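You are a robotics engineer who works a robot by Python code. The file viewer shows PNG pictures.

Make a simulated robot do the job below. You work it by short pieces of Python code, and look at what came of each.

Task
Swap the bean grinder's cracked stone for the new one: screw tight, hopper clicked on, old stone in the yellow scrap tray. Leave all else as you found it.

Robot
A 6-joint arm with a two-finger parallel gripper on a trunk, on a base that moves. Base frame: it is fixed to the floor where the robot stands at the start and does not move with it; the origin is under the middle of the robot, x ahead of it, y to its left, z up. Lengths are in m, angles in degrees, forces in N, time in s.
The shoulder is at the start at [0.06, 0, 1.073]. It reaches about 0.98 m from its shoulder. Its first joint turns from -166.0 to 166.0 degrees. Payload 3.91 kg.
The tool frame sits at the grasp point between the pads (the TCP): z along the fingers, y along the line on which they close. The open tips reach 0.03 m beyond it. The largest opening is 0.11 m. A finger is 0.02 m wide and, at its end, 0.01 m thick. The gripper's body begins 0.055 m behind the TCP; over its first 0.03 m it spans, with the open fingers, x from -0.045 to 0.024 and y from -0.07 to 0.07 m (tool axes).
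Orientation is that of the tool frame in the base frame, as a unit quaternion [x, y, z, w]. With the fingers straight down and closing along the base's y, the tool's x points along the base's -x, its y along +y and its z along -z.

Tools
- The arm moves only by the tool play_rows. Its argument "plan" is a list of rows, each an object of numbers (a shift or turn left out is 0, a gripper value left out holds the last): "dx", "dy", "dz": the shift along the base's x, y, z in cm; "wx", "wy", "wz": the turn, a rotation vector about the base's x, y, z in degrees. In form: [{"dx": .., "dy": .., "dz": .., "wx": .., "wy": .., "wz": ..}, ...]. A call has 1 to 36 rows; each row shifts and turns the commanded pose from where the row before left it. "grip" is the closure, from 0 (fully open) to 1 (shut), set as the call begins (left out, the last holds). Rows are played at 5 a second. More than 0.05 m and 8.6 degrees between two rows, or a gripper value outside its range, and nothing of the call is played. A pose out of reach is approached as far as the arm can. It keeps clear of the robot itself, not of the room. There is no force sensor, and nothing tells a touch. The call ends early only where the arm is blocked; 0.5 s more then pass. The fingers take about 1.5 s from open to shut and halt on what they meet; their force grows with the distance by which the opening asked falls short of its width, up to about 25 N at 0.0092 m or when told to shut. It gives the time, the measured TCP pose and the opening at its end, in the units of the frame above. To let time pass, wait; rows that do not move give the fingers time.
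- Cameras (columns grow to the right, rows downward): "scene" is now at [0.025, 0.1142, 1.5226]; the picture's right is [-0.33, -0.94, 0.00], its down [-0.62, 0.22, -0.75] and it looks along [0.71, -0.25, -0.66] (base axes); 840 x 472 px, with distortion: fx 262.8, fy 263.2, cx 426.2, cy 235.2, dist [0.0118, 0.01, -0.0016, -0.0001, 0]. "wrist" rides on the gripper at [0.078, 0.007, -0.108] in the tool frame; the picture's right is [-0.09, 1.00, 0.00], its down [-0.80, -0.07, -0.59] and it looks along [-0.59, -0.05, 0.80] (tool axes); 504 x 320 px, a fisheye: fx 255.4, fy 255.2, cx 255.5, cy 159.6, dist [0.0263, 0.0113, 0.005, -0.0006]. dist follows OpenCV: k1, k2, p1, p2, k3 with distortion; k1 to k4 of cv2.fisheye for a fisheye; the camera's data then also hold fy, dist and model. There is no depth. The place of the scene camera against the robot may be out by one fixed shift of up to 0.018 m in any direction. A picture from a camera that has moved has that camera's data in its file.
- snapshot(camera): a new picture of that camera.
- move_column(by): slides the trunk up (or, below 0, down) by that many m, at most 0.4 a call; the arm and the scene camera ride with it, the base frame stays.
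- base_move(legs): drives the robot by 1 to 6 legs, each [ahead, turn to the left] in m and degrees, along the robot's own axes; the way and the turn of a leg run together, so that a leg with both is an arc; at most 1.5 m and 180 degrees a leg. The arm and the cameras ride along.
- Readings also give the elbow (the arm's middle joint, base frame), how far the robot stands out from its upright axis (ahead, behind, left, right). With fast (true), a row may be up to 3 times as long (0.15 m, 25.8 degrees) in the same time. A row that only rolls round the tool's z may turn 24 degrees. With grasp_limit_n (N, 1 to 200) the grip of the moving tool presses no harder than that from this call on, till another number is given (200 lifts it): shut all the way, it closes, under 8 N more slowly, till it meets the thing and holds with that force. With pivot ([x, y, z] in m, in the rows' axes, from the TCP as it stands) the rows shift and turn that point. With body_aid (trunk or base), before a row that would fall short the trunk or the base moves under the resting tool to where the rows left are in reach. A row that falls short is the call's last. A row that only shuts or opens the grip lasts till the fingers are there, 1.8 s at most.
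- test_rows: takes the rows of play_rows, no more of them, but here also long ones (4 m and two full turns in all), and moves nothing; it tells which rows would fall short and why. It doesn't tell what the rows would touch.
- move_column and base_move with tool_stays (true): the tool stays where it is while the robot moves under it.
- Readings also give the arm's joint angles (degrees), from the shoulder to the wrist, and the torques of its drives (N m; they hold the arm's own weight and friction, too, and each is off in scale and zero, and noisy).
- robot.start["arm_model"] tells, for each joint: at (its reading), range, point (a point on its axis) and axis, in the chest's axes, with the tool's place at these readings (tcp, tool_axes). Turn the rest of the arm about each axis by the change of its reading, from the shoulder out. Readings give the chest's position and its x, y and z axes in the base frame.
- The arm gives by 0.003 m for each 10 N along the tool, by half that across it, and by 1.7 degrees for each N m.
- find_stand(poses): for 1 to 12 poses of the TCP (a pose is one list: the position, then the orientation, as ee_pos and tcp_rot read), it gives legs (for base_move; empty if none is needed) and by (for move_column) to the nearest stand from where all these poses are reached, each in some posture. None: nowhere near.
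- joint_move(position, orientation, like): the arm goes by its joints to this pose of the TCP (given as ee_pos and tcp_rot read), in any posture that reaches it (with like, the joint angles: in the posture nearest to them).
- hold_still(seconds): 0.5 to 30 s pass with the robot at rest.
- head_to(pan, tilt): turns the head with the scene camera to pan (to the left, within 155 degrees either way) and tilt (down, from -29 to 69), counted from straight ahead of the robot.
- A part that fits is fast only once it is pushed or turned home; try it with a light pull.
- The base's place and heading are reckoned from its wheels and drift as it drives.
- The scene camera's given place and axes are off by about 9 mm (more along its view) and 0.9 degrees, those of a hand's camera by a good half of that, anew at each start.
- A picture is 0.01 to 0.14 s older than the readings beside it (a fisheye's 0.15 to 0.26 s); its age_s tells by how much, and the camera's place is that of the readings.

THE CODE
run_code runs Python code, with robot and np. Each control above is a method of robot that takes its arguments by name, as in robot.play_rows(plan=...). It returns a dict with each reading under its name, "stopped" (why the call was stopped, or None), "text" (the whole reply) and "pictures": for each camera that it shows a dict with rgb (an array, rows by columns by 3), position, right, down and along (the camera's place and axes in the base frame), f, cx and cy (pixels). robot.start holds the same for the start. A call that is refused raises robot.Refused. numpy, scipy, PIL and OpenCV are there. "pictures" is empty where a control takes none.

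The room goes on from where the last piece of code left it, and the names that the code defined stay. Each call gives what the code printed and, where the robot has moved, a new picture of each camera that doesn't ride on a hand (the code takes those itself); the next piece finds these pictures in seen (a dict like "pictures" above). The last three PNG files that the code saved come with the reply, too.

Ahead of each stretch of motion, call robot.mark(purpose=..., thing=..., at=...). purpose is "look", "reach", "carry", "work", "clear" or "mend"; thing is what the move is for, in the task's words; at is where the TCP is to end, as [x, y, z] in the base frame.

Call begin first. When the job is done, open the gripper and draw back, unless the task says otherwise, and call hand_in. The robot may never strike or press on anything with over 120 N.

Request:
begin()

```text
The code runs in /workdir/runs/start0.
clock: 0.0
ee_pos: [0.3016, -0.3663, 1.1452]
tcp_rot: [0.0, 1.0, 0.0, 0.0]
finger_gap: 0.1102
joint angles: [56.6, 6.9, 0.0, 107.1, 0.0, 66.0, -56.6]
joint torques: [-1.41, -12.89, -0.23, -10.0, 0.02, 0.03, -0.32]
elbow: [0.1088, -0.0717, 1.4644]
trunk travel left (down, up): [-0.498, 0.112]
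robot x, y, heading: [-0.0022, 0.0005, -0.2]
stands out: [0.356, 0.26, 0.263, 0.436]
chest position: [-0.0001, -0.0002, 1.0724]
chest axes: [[1.0, 0.0001, 0.0], [-0.0001, 1.0, 0.0], [0.0, 0.0, 1.0]]
head pan, tilt: [-19.4, 41.0]
at 0 s; pictures: scene
```

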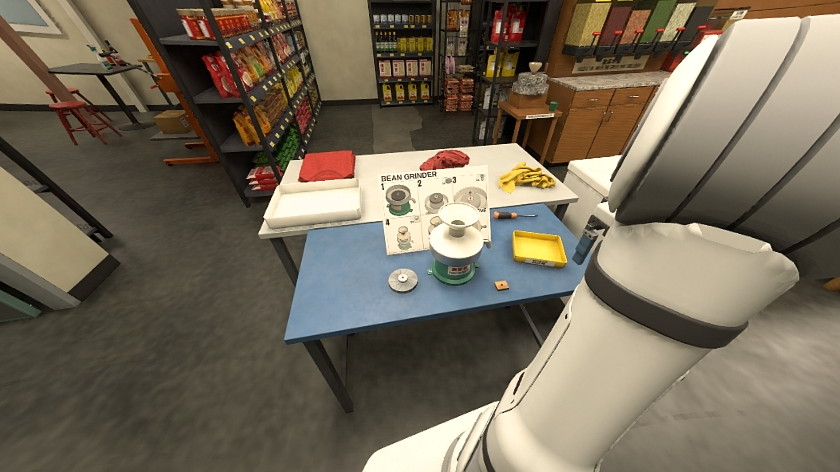

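```python
from PIL import Image
import cv2, json
s=robot.start
print(s.keys())
print(s['arm_model'])
p=s['pictures']['scene']
print({k:v for k,v in p.items() if k!='rgb'})
im=Image.fromarray(p['rgb']); im.save('s0.png')
im.crop((360,150,600,310)).resize((1440,960),Image.LANCZOS).save('c0.png')
w=robot.snapshot(camera='wrist')
print(w['text'])
pw=w['pictures']['wrist']
print({k:v for k,v in pw.items() if k!='rgb'})
Image.fromarray(pw['rgb']).resize((1512,960),Image.LANCZOS).save('w0.png')
```

```text
dict_keys(['stopped', 'text', 'clock', 'ee_pos', 'tcp_rot', 'finger_gap', 'joint angles', 'joint torques', 'elbow', 'trunk travel left (down, up)', 'robot x, y, heading', 'stands out', 'chest position', 'chest axes', 'head pan, tilt', 'pictures', 'arm_model'])
{'at': [56.57, 6.92, 0.0, 107.08, 0.0, 66.0, -56.57], 'range': [[-164.0, 164.0], [-84.0, 118.0], [0.0, 0.0], [2.0, 147.0], [-164.0, 164.0], [-115.0, 115.0], [-172.0, 172.0]], 'point': [[0.06, 0.0, -0.1598], [0.06, 0.0, 0.0002], [0.0679, -0.0121, 0.1193], [0.1072, -0.0715, 0.3927], [0.1752, -0.1746, 0.3791], [0.3019, -0.3664, 0.2767], [0.3019, -0.3664, 0.2067]], 'axis': [[0.0, 0.0, -1.0], [0.8346, 0.5509, 0.0], [0.0, 0.0, 0.0], [0.8346, 0.5509, 0.0], [0.5033, -0.7624, -0.4068], [0.8345, 0.5509, -0.0001], [0.0, 0.0, -1.0]], 'slides': [False, False, False, False, False, False, False], 'tcp': [0.3019, -0.3664, 0.0717], 'tool_axes': [[-1.0, -0.0001, 0.0], [-0.0001, 1.0, 0.0], [0.0, 0.0, -1.0]]}
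{'position': array([0.025 , 0.1142, 1.5226]), 'right': array([-0.3324, -0.9431,  0.    ]), 'down': array([-0.6186,  0.218 , -0.7548]), 'along': array([ 0.7119, -0.2509, -0.6559]), 'f': 262.8, 'cx': 426.2, 'cy': 235.2, 'fy': 263.2, 'dist': array([ 0.0118,  0.01  , -0.0016, -0.0001,  0.    ]), 'model': 'radial', 'age_s': 0.035}
taken
{'position': array([ 0.2237, -0.3581,  1.2532]), 'right': array([8.89e-02, 9.96e-01, 6.00e-04]), 'down': array([ 0.8013, -0.0719,  0.594 ]), 'along': array([ 0.5917, -0.0524, -0.8045]), 'f': 255.4, 'cx': 255.5, 'cy': 159.6, 'fy': 255.2, 'dist': array([ 0.0263,  0.0113,  0.005 , -0.0006]), 'model': 'fisheye', 'age_s': 0.241}
at 0 s; pictures: s0.png, c0.png, w0.png
```

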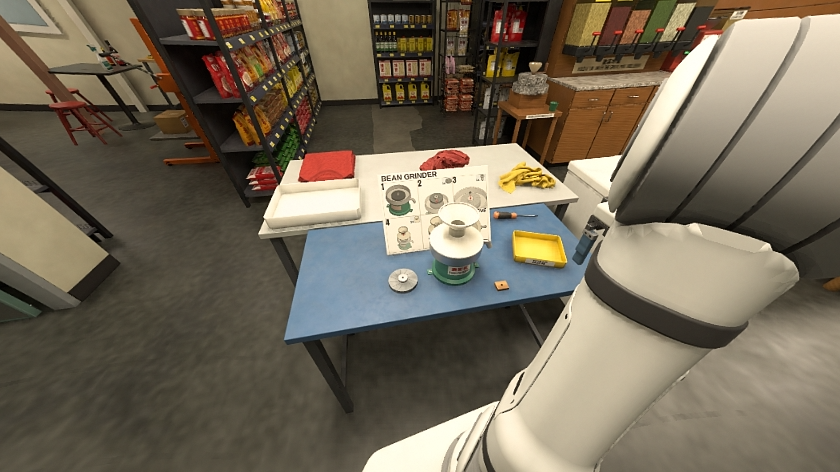

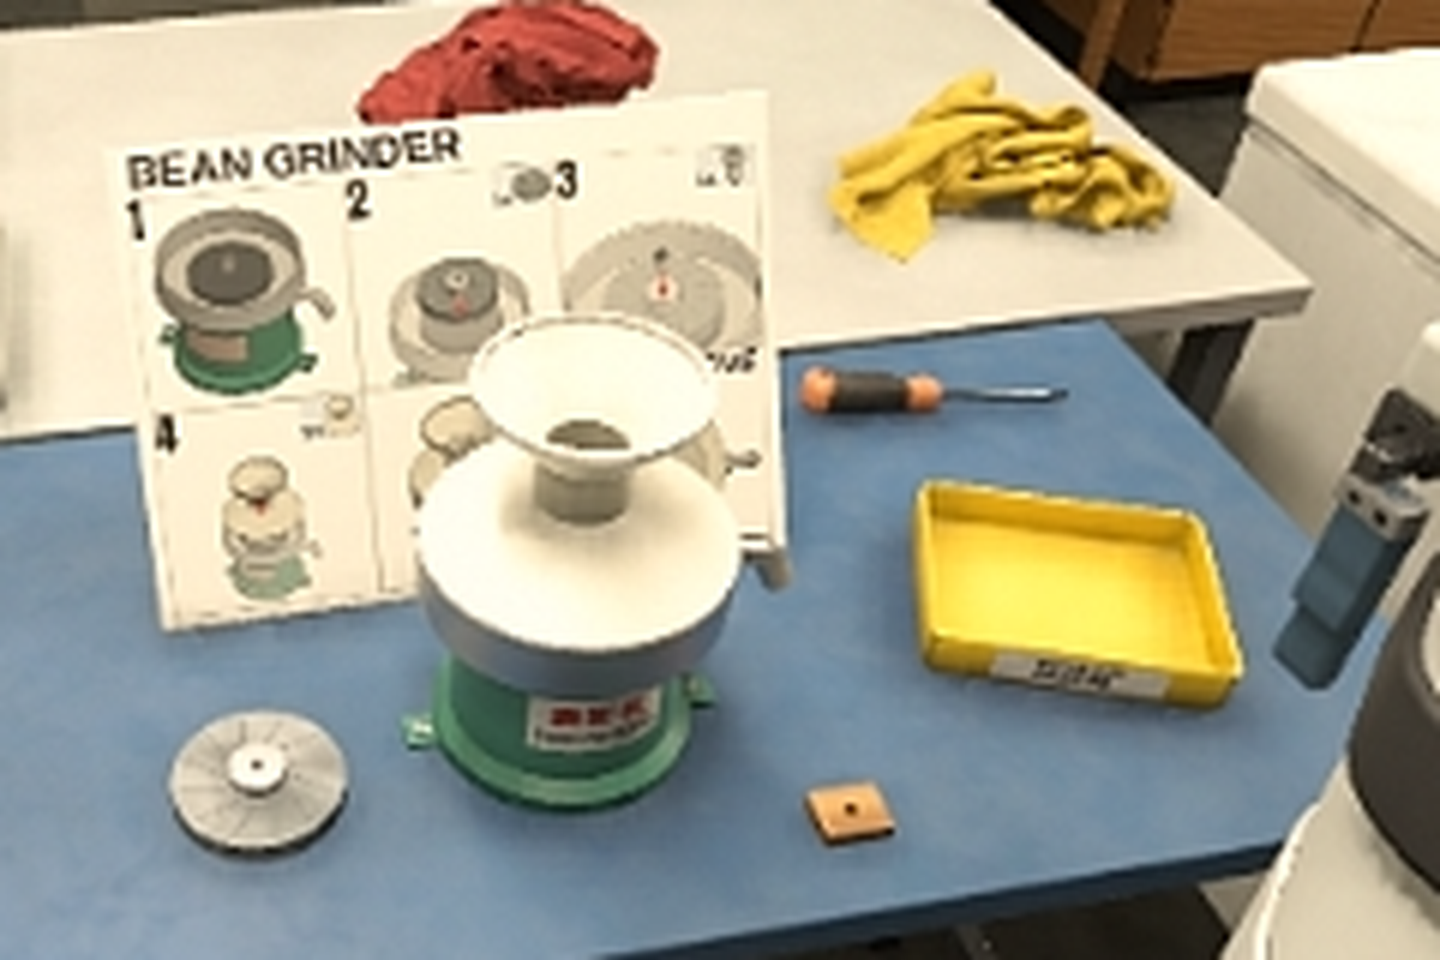

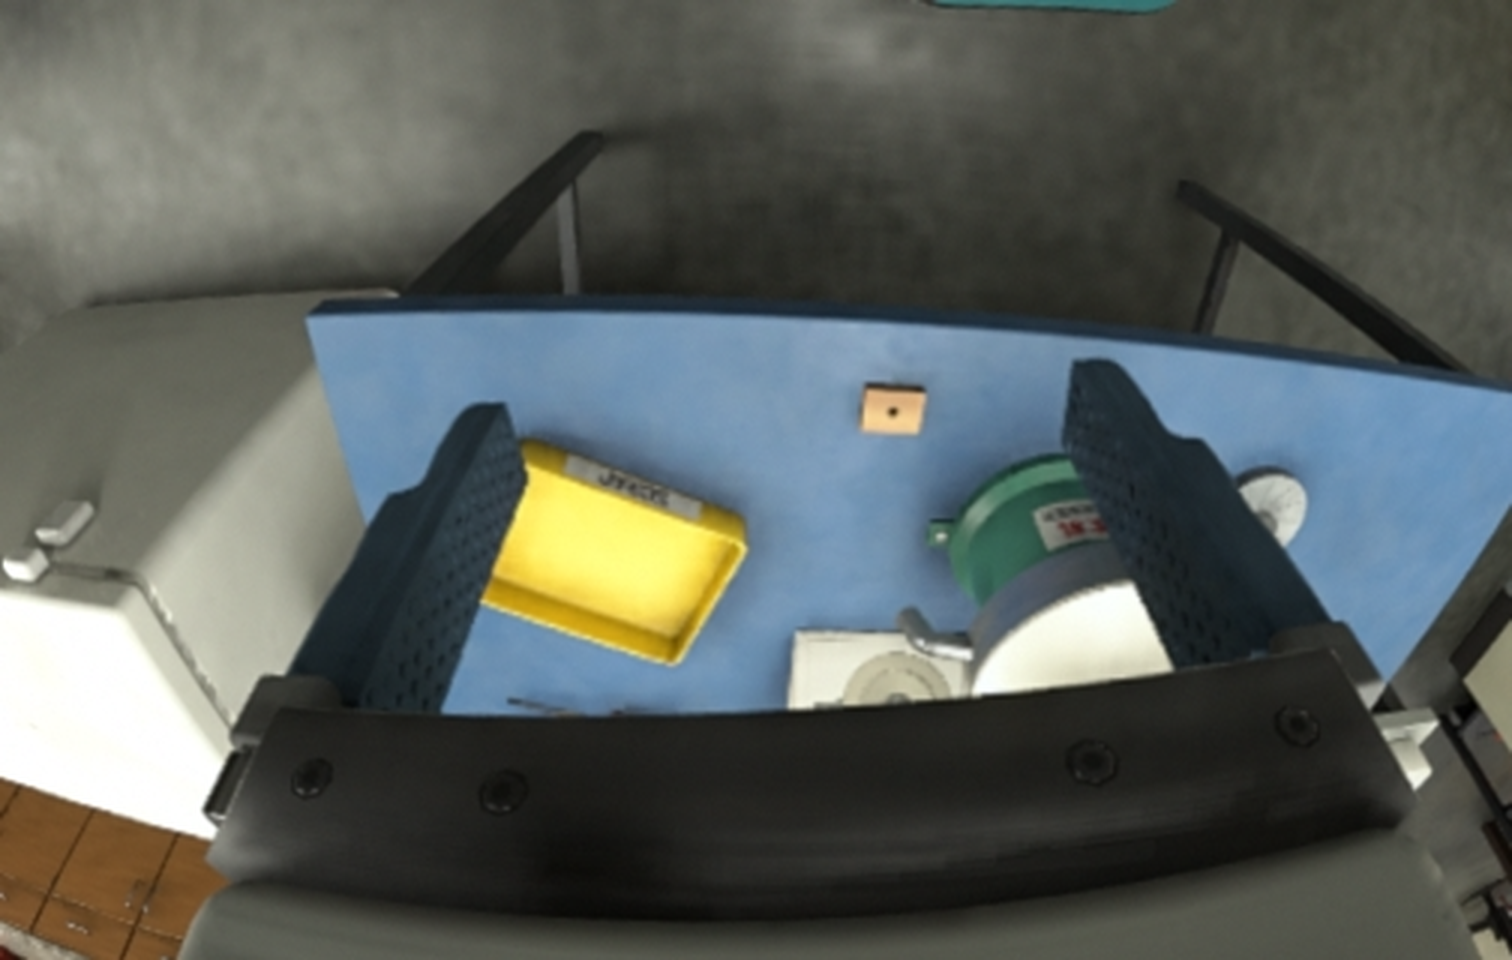

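```python
from scipy.spatial.transform import Rotation as Rot
def ray(p,u,v):
    K=np.array([[p['f'],0,p['cx']],[0,p['fy'],p['cy']],[0,0,1.]])
    pt=np.array([[[u,v]]],float)
    if p['model']=='fisheye': n=cv2.fisheye.undistortPoints(pt,K,np.array(p['dist'],float))[0,0]
    else: n=cv2.undistortPoints(pt,K,np.array(p['dist'],float))[0,0]
    d=n[0]*np.array(p['right'])+n[1]*np.array(p['down'])+np.array(p['along'])
    return np.array(p['position']),d/np.linalg.norm(d)
def proj(p,X):
    X=np.atleast_2d(np.array(X,float))-np.array(p['position'])
    C=np.stack([X@np.array(p['right']),X@np.array(p['down']),X@np.array(p['along'])],1)
    K=np.array([[p['f'],0,p['cx']],[0,p['fy'],p['cy']],[0,0,1.]])
    if p['model']=='fisheye': r=cv2.fisheye.projectPoints(C[None],np.zeros(3),np.zeros(3),K,np.array(p['dist'],float))[0][0]
    else: r=cv2.projectPoints(C,np.zeros(3),np.zeros(3),K,np.array(p['dist'],float))[0][:,0]
    return r
def onz(p,u,v,z):
    o,d=ray(p,u,v); return o+d*(z-o[2])/d[2]
def tri(*obs):
    A=np.zeros((3,3));b=np.zeros(3);R=[ray(*o) for o in obs]
    for o,d in R:
        M=np.eye(3)-np.outer(d,d);A+=M;b+=M@o
    X=np.linalg.solve(A,b)
    return X,[round(float(np.linalg.norm(np.cross(X-o,d))),4) for o,d in R]
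def crop(p,box,sc,name,grid=False):
    im=Image.fromarray(p['rgb']).crop(box); im=im.resize((im.width*sc,im.height*sc),Image.BICUBIC)
    if grid:
        from PIL import ImageDraw
        d=ImageDraw.Draw(im)
        for x in range((box[0]//10+1)*10,box[2],10):
            X=(x-box[0]+.5)*sc; d.line([(X,0),(X,8)],fill=(255,0,0)); d.text((X+2,8),str(x),fill=(255,0,0))
        for y in range((box[1]//10+1)*10,box[3],10):
            Y=(y-box[1]+.5)*sc; d.line([(0,Y),(8,Y)],fill=(255,0,0)); d.text((10,Y-5),str(y),fill=(255,0,0))
    im.save(name)
def avg(cam,n=6):
    ps=[robot.snapshot(camera=cam)['pictures'][cam] for i in range(n)]
    q=dict(ps[-1]); q['rgb']=np.mean([x['rgb'].astype(float) for x in ps],0).round().astype(np.uint8); return q
S0=avg('scene'); W0=avg('wrist')
np.set_printoptions(precision=4,suppress=True)
def c0(x,y): return (360+(x+.5)/6-.5,150+(y+.5)/6-.5)
def w0(x,y): return ((x+.5)/3-.5,(y+.5)/3-.5)
print('block',tri((S0,*c0(851,809)),(W0,*w0(893,411))))
print('foot R',tri((S0,*c0(699,688)),(W0,*w0(941,537))))
print('tray near-left top',tri((S0,*c0(927,641)),(W0,*w0(745,548))))
print('tray far-left top',tri((S0,*c0(922,484)),(W0,*w0(677,662))))
print('driver tip',tri((S0,*c0(1067,394)),(W0,*w0(508,701))))
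print('card corner',tri((S0,*c0(788,572)),(W0,*w0(795,631))))
crop(S0,(370,160,500,290),9,'a.png')
crop(S0,(480,190,600,310),9,'b.png')
```

```text
block (array([ 0.4687, -0.3014,  0.838 ]), [0.0112, 0.0112])
foot R (array([ 0.5747, -0.2653,  0.8405]), [0.0112, 0.0112])
tray near-left top (array([ 0.5515, -0.4015,  0.8598]), [0.0137, 0.0137])
tray far-left top (array([ 0.652 , -0.4624,  0.8782]), [0.0083, 0.0083])
driver tip (array([ 0.7059, -0.6172,  0.8723]), [0.0074, 0.0074])
card corner (array([ 0.6535, -0.3723,  0.8401]), [0.0173, 0.0173])
at 0 s; pictures: a.png, b.png
```

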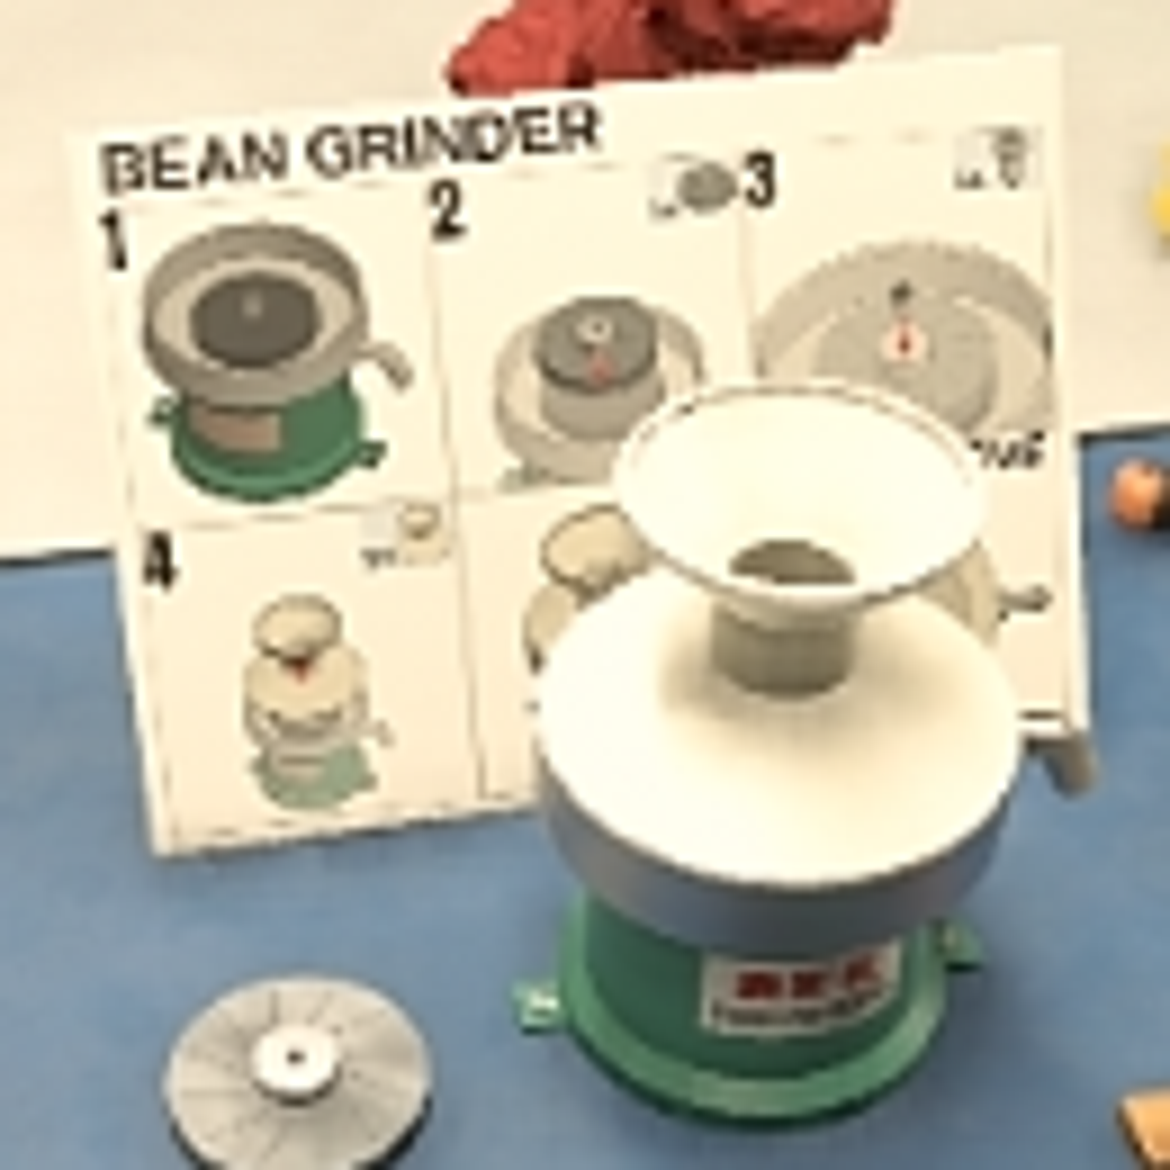

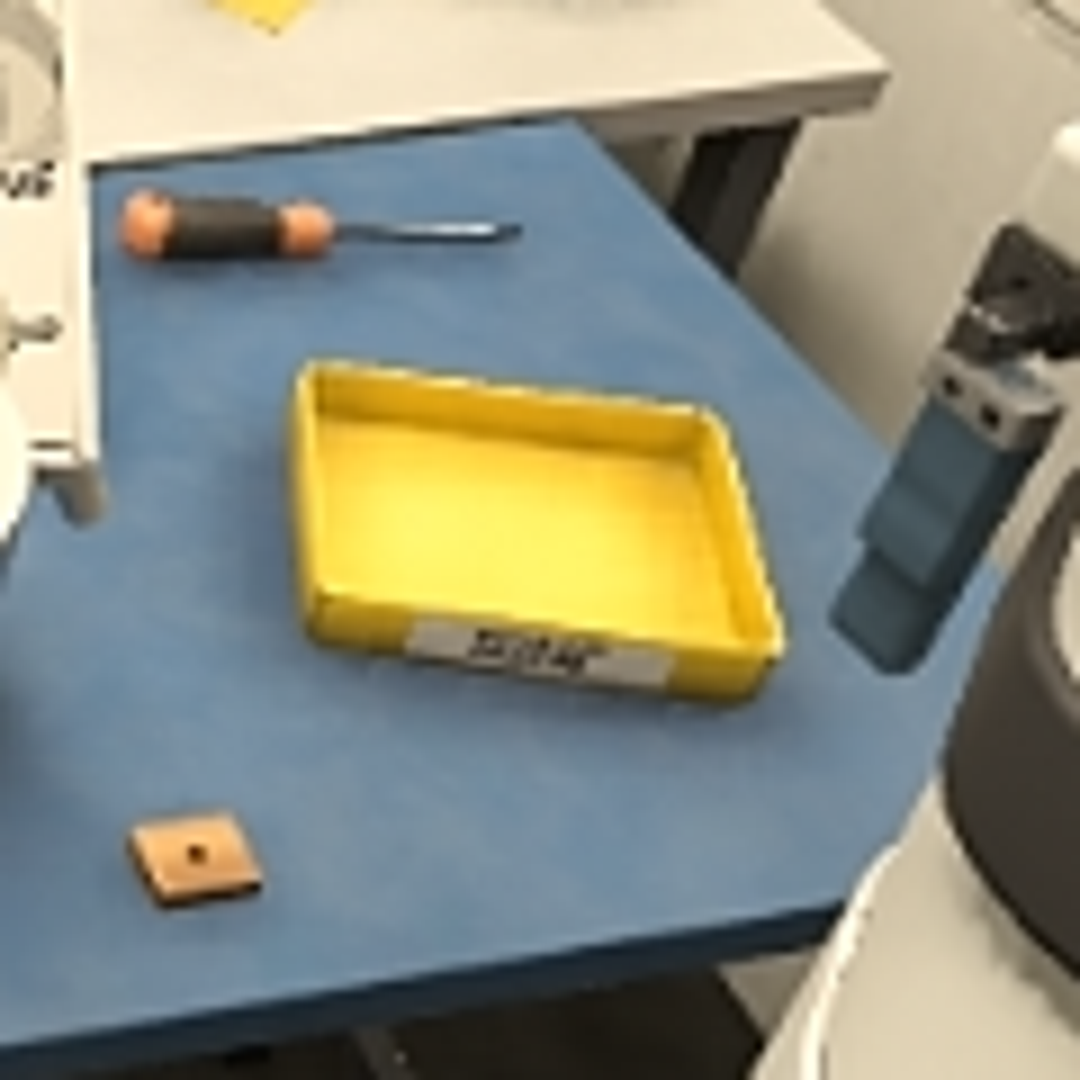

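```python
def a0(x,y): return (370+(x+.5)/9-.5,160+(y+.5)/9-.5)
for z in (0.82,0.835,0.85):
    print('z',z)
    L=onz(S0,*a0(540,1000),z+.008);R=onz(S0,*a0(955,940),z+.008); print(' feet',L,R,(L+R)/2,np.linalg.norm(L-R))
    print(' stone',onz(S0,*a0(296,1057),z+.03),np.linalg.norm(onz(S0,*a0(165,1085),z+.015)-onz(S0,*a0(432,1075),z+.015)))
    print(' block',onz(S0,*c0(851,809),z+.01),onz(W0,*w0(893,411),z+.01))
    print(' table corners',onz(S0,285,339,z),onz(S0,308,230,z),onz(S0,543.5,203,z),onz(W0,*w0(308,316),z))
    print(' driver',onz(S0,*c0(800,392),z+.012),onz(S0,*c0(1067,394),z+.005))
z=.835
C=(onz(S0,*a0(540,1000),z+.008)+onz(S0,*a0(955,940),z+.008))/2
def onaxis(p,u,v,C):
    o,d=ray(p,u,v); t=((C-o)[:2]@d[:2])/(d[:2]@d[:2]); return o+t*d
for n,l,r in [('funnel',(613,480),(988,495)),('neck',(712,660),(853,660)),('lid',(538,715),(1022,720))]:
    A=onaxis(S0,*a0(*l),C);B=onaxis(S0,*a0(*r),C); M=onaxis(S0,*a0((l[0]+r[0])/2,(l[1]+r[1])/2),C)
    print(n,M,np.linalg.norm(onz(S0,*a0(*l),M[2])-onz(S0,*a0(*r),M[2])))
```

```text
z 0.82
 feet [ 0.5973 -0.0999  0.828 ] [ 0.572  -0.2663  0.828 ] [ 0.5847 -0.1831  0.828 ] 0.16824989869641593
 stone [0.583  0.0006 0.85  ] 0.0988842615484424
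 block [ 0.4605 -0.3027  0.83  ] [ 0.4868 -0.2994  0.83  ]
 table corners [0.5019 0.3639 0.82  ] [0.9814 0.298  0.82  ] [ 0.8212 -0.7539  0.82  ] [ 0.3764 -0.6851  0.82  ]
 driver [ 0.8049 -0.4712  0.832 ] [ 0.7449 -0.6606  0.825 ]
z 0.835
 feet [ 0.5849 -0.0953  0.843 ] [ 0.5602 -0.258   0.843 ] [ 0.5726 -0.1767  0.843 ] 0.1646165147625745
 stone [0.5706 0.0032 0.865 ] 0.09672710051989875
 block [ 0.451  -0.2937  0.845 ] [ 0.4775 -0.3015  0.845 ]
 table corners [0.4918 0.3585 0.835 ] [0.961  0.2941 0.835 ] [ 0.8042 -0.7354  0.835 ] [ 0.3711 -0.6738  0.835 ]
 driver [ 0.7879 -0.4585  0.847 ] [ 0.7294 -0.644   0.84  ]
z 0.85
 feet [ 0.5726 -0.0907  0.858 ] [ 0.5484 -0.2498  0.858 ] [ 0.5605 -0.1702  0.858 ] 0.16098313082873317
 stone [0.5581 0.0057 0.88  ] 0.09456993949135506
 block [ 0.4416 -0.2847  0.86  ] [ 0.4681 -0.3036  0.86  ]
 table corners [0.4816 0.3532 0.85  ] [0.9406 0.2902 0.85  ] [ 0.7872 -0.7169  0.85  ] [ 0.3658 -0.6625  0.85  ]
 driver [ 0.771  -0.4458  0.862 ] [ 0.7139 -0.6273  0.855 ]
funnel [ 0.5722 -0.1774  1.0718] 0.1196531590900195
neck [ 0.5723 -0.1772  0.9993] 0.048025090682466014
lid [ 0.5718 -0.1782  0.9731] 0.16811996363439632
at 0 s; pictures: none, as the robot has not moved
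```

```python
from scipy.optimize import least_squares
am=robot.start['arm_model']
JI=[0,1,3,4,5,6]
PT=np.array(am['point'])[JI];AX=np.array(am['axis'])[JI];AX/=np.linalg.norm(AX,axis=1)[:,None]
Q0=np.array(am['at'])[JI];RNG=np.array(am['range'])[JI]
T0=np.array(am['tcp']);R0=np.array(am['tool_axes']).T
chest=np.array(robot.start['chest position']); chestR=np.eye(3)
def fk(q,full=False):
    R=np.eye(3);t=np.zeros(3);pts=[]
    for i in range(6):
        pts.append(chest+chestR@(R@PT[i]+t))
        Ri=Rot.from_rotvec(AX[i]*np.radians(q[i]-Q0[i])).as_matrix()
        t=t+R@(PT[i]-Ri@PT[i]);R=R@Ri
    out=(chest+chestR@(R@T0+t),chestR@R@R0)
    return out+(np.array(pts),) if full else out
def ik(p,R,q0):
    def f(q):
        a,B=fk(q); return np.r_[(a-p)*10,Rot.from_matrix(B@R.T).as_rotvec()]
    r=least_squares(f,np.array(q0,float),x_scale=50)
    return r.x,np.linalg.norm(r.fun)
def inrng(q): return bool(np.all(q>=RNG[:,0]-1e-6) and np.all(q<=RNG[:,1]+1e-6))
def iks(p,R):
    out=[]
    b=-np.degrees(np.arctan2(p[1],p[0]-.06))
    for s in ([b,30,90,0,60,0],[b,30,90,90,60,0],[b,30,90,-90,60,0],[b,30,90,0,-60,0],[b,30,90,90,-60,150],[b,30,90,-90,-60,150]):
        q,e=ik(np.array(p),R,s); q=(q+180)%360-180
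        if e<1e-3 and not any(np.abs(q-o).max()<1 for o in out): out.append(q)
    return [(o.round(0).tolist(),inrng(o)) for o in out]
def ori(az,pitch,roll):
    # az: heading of tool z; pitch below horizontal (90 = down); roll 0 = camera below / on the robot's side
    R=np.array([[-1,0,0],[0,1,0],[0,0,-1.]])
    return Rot.from_euler('z',az,degrees=True).as_matrix()@Rot.from_euler('y',-(90-pitch),degrees=True).as_matrix()@R@Rot.from_euler('z',roll,degrees=True).as_matrix()
for az in (-60,-40,-19,0,20,45):
    print(az,iks([.56,-.18,1.015],ori(az,12,180)))
print()
for az in (-20,0,20,45):
    print(az,iks([.60,.17,.90],ori(az,12,180)))
print(onaxis(S0,*a0(70,135),np.array([.8,-.03,0])))
for z in (0.83,):
    print(onz(S0,*a0(158,855),z),onz(S0,*a0(1090,740),z))
crop(W0,(240,110,450,250),7,'a.png')
```

```text
-60 [([1.0, 31.0, 129.0, -116.0, 69.0, -18.0], True), ([1.0, 31.0, 129.0, 64.0, -69.0, 162.0], True)]
-40 [([8.0, 28.0, 138.0, -146.0, 66.0, -8.0], True), ([8.0, 28.0, 138.0, 34.0, -66.0, 172.0], True)]
-19 [([20.0, 27.0, 141.0, 179.0, 66.0, 0.0], False), ([20.0, 27.0, 141.0, -1.0, -66.0, -180.0], False)]
0 [([31.0, 28.0, 138.0, 147.0, 66.0, 8.0], True), ([31.0, 28.0, 138.0, -33.0, -66.0, -172.0], False)]
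20 [([39.0, 31.0, 129.0, 116.0, 69.0, 18.0], True), ([39.0, 31.0, 129.0, -64.0, -69.0, -162.0], True)]
45 [([42.0, 38.0, 114.0, 87.0, 78.0, 29.0], True), ([42.0, 38.0, 114.0, -93.0, -78.0, -151.0], True)]

-20 [([-34.0, 50.0, 121.0, -124.0, 73.0, -8.0], True), ([-34.0, 50.0, 121.0, 56.0, -73.0, 172.0], False)]
0 [([-27.0, 48.0, 129.0, -153.0, 75.0, -1.0], True), ([-27.0, 48.0, 129.0, 27.0, -75.0, 179.0], False)]
20 [([-16.0, 48.0, 131.0, 176.0, 77.0, 0.0], False), ([-16.0, 48.0, 131.0, -4.0, -77.0, -180.0], False)]
45 [([-4.0, 49.0, 126.0, 138.0, 74.0, 4.0], True), ([-4.0, 49.0, 126.0, -42.0, -74.0, -176.0], False)]
[0.8051 0.0069 1.1117]
[0.7219 0.0221 0.83  ] [ 0.6561 -0.375   0.83  ]
at 0 s; pictures: a.png
```

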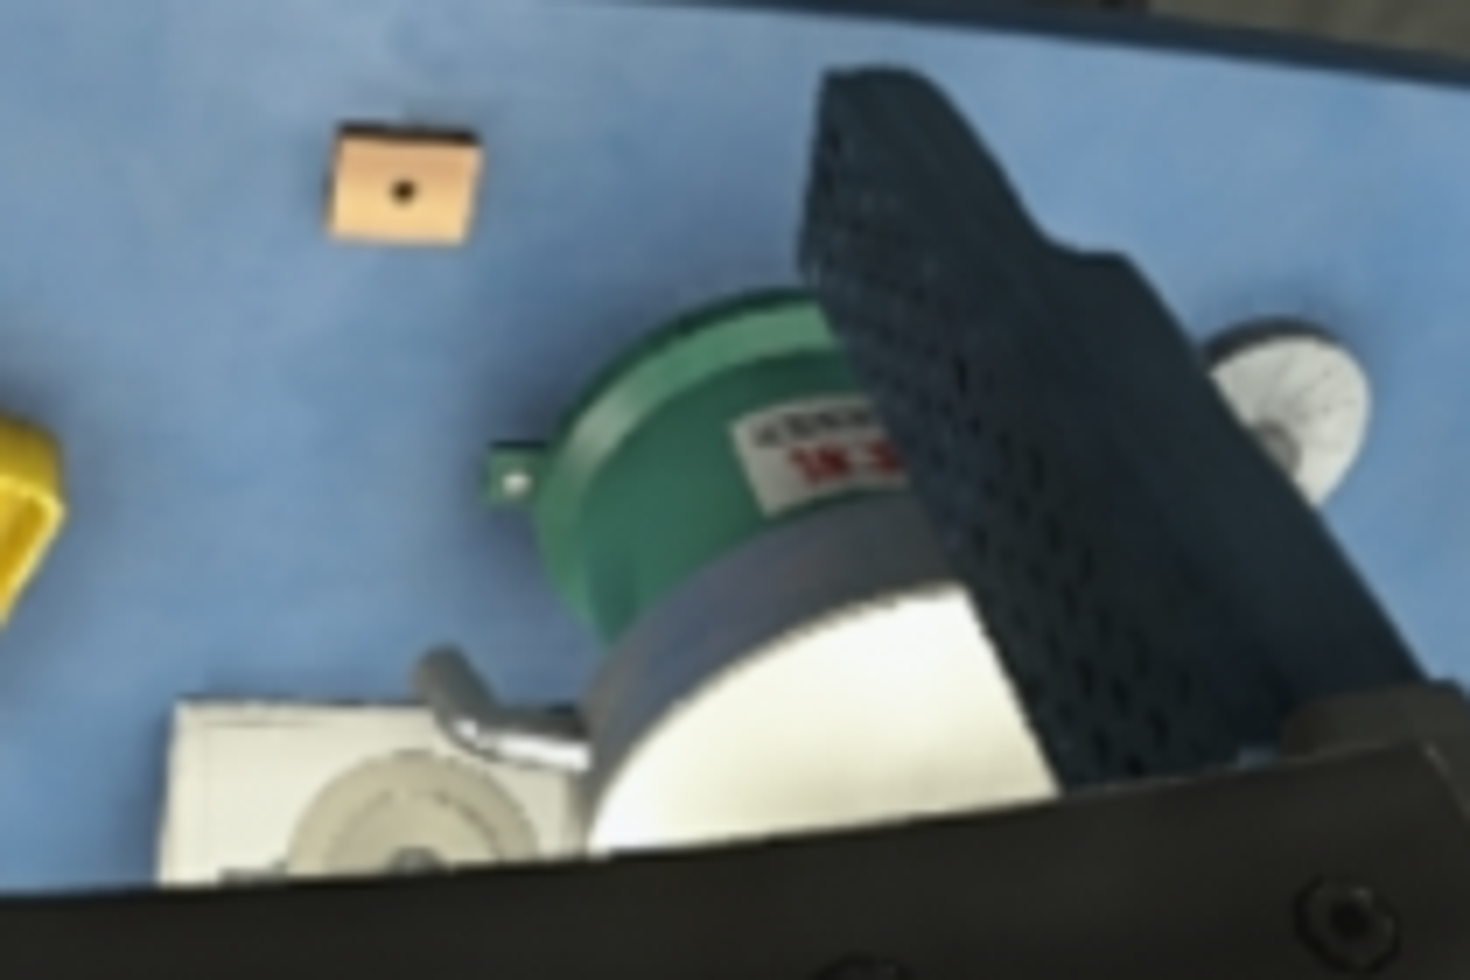

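```python
from scipy.spatial.transform import Slerp
import pickle
ST={'p':np.array(robot.start['ee_pos']),'R':Rot.from_quat(robot.start['tcp_rot']).as_matrix(),'last':robot.start}
def meas(r=None):
    r=r or ST['last']; return np.array(r['ee_pos']),Rot.from_quat(r['tcp_rot']).as_matrix()
def mkrows(way,step=0.035,ang=7.5,p=None,R=None,ease=True):
    p=ST['p'] if p is None else p; R=ST['R'] if R is None else R
    P=[np.array(p,float)];Rs=[R];cost=[0]
    for w in way:
        q=np.array(w[0],float);B=w[1] if len(w)>1 and w[1] is not None else Rs[-1]
        st=w[2] if len(w)>2 else step
        c=max(np.linalg.norm(q-P[-1])/st,np.degrees(Rot.from_matrix(B@Rs[-1].T).magnitude())/ang,1e-3)
        P.append(q);Rs.append(B);cost.append(cost[-1]+c)
    n=max(1,int(np.ceil(cost[-1]-1e-6)))
    if ease and n>=3:
        wts=np.r_[.5,np.ones(n-1),.5]; ts=np.r_[0,np.cumsum(wts)]/wts.sum()*cost[-1]
    else: ts=np.linspace(0,cost[-1],n+1)
    ts=np.clip(ts,0,cost[-1])
    P=np.array(P);pp=np.stack([np.interp(ts,cost,P[:,k]) for k in range(3)],1)
    rr=Slerp(cost,Rot.from_matrix(np.array(Rs)))(ts)
    rows=[]
    for i in range(len(ts)-1):
        d=(pp[i+1]-pp[i])*100;w=np.degrees((rr[i+1]*rr[i].inv()).as_rotvec())
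        rows.append(dict(dx=float(d[0]),dy=float(d[1]),dz=float(d[2]),wx=float(w[0]),wy=float(w[1]),wz=float(w[2])))
    return rows,P[-1],Rs[-1]
def show(r):
    p,R=meas(r)
    print('t',r['clock'],'stop',r['stopped'],'pos',p,'err mm',((p-ST['p'])*1000).round(1),'rot err',np.degrees(Rot.from_matrix(R@ST['R'].T).as_rotvec()).round(2),'gap',r['finger_gap'],'\n   q',r['joint angles'],'tau',r['joint torques'])
def play(rows,pe,Re,**kw):
    r=None
    for i in range(0,len(rows),36):
        r=robot.play_rows(plan=rows[i:i+36],**kw); ST['last']=r
        if r['stopped']: break
    ST['p'],ST['R']=np.array(pe,float),Re
    show(r)
    if r['stopped']: print(r['text']); ST['p'],ST['R']=meas(r)
    return r
def go(way,step=0.035,ang=7.5,ease=True,**kw):
    rows,pe,Re=mkrows(way,step,ang,ease=ease); return play(rows,pe,Re,**kw)
def test(way,step=0.035,ang=7.5):
    rows,pe,Re=mkrows(way,step,ang); print(len(rows),robot.test_rows(plan=rows[:36])['text'])
WP={}
def wpic(name,n=4):
    import time; time.sleep(0.3)
    p=avg('wrist',n); p['tcp'],p['R']=meas(); WP[name]=p; Image.fromarray(p['rgb']).save(f'w_{name}_raw.png'); return p
W0['tcp'],W0['R']=meas(robot.start); WP['0']=W0
robot.mark(purpose='look',thing='hopper and instruction card',at=[0.46,-0.33,1.14])
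r=go([([0.46,-0.33,1.14],ori(18,54,0))])
W1=wpic('1'); crop(W1,(0,0,504,320),3,'a.png',True)
```

```text
t 1.9 stop None pos [ 0.4595 -0.331   1.1374] err mm [-0.5 -1.  -2.6] rot err [-0.1  -0.12  0.23] gap 0.1102 
   q [52.2, 12.8, 0.0, 107.0, 42.6, 54.9, -94.1] tau [-0.71, -15.66, 0.0, -9.76, 0.59, -0.08, -0.33]
at 2 s; pictures: scene, w_1_raw.png, a.png
```

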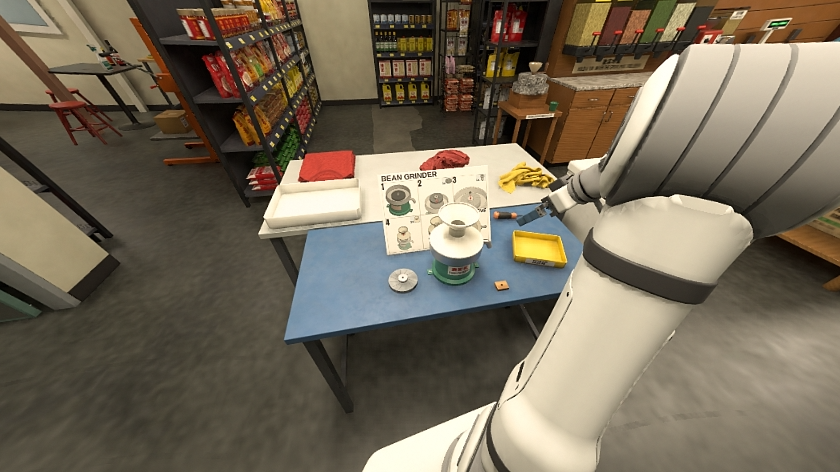

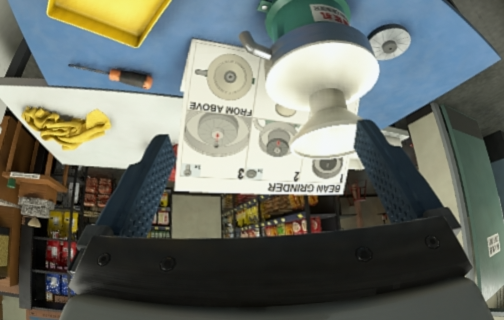

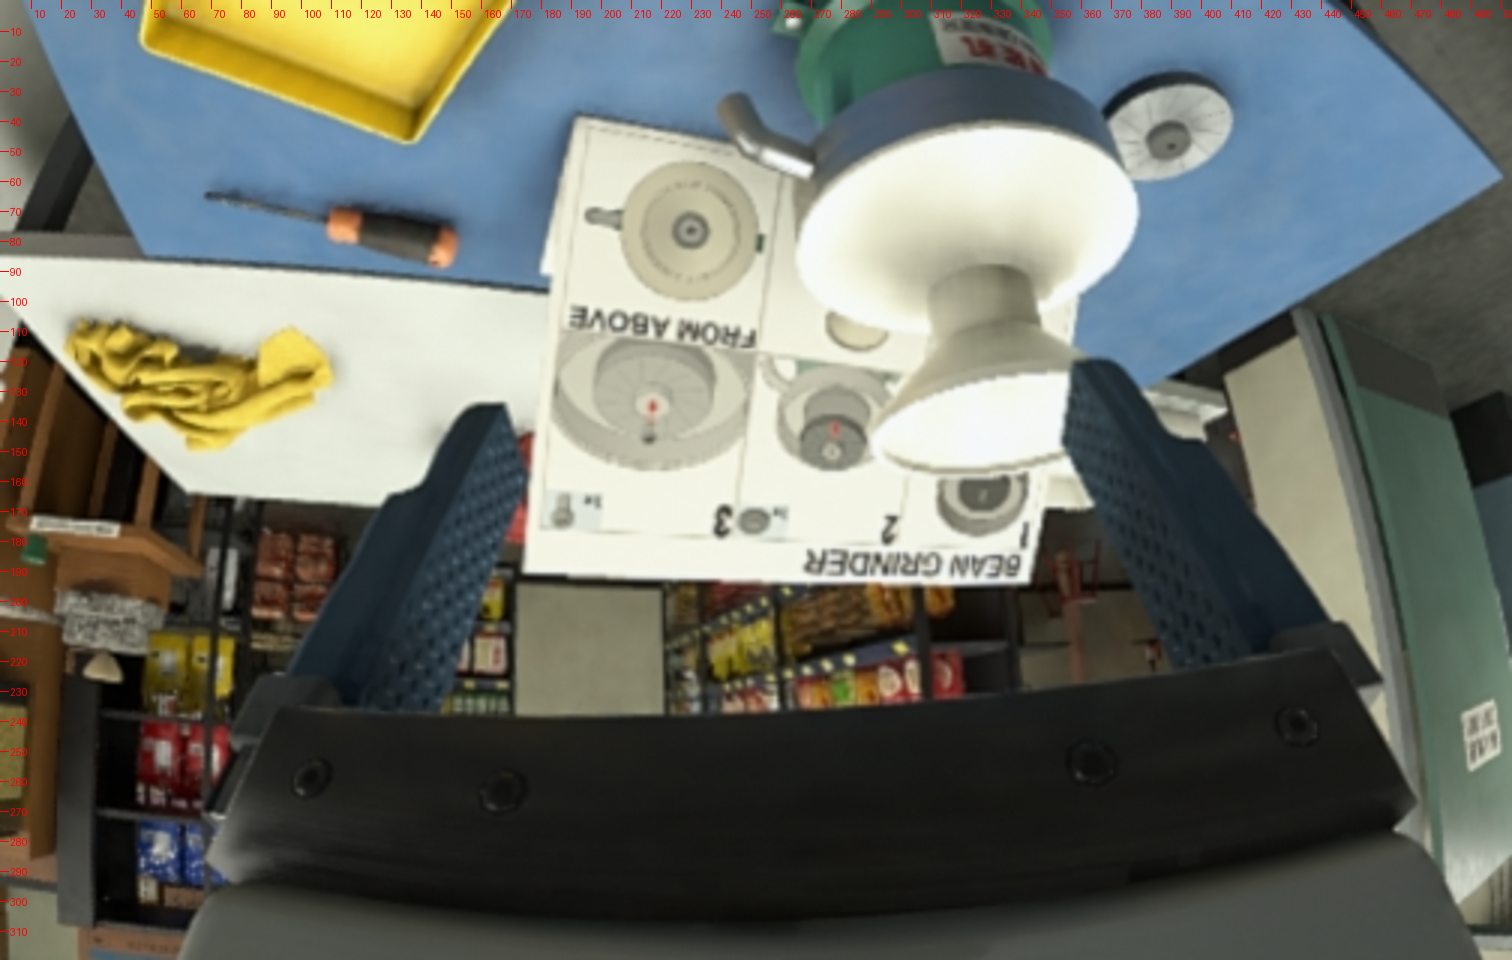

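```python
W1=wpic('1',8)
Image.fromarray(W1['rgb']).crop((170,30,310,200)).rotate(180).resize((980,1190),Image.LANCZOS).save('a.png')
crop(W1,(250,0,420,170),7,'b.png',True)
crop(W1,(30,0,200,110),8,'c.png',True)
```

```text
at 2 s; pictures: a.png, b.png, c.png
```

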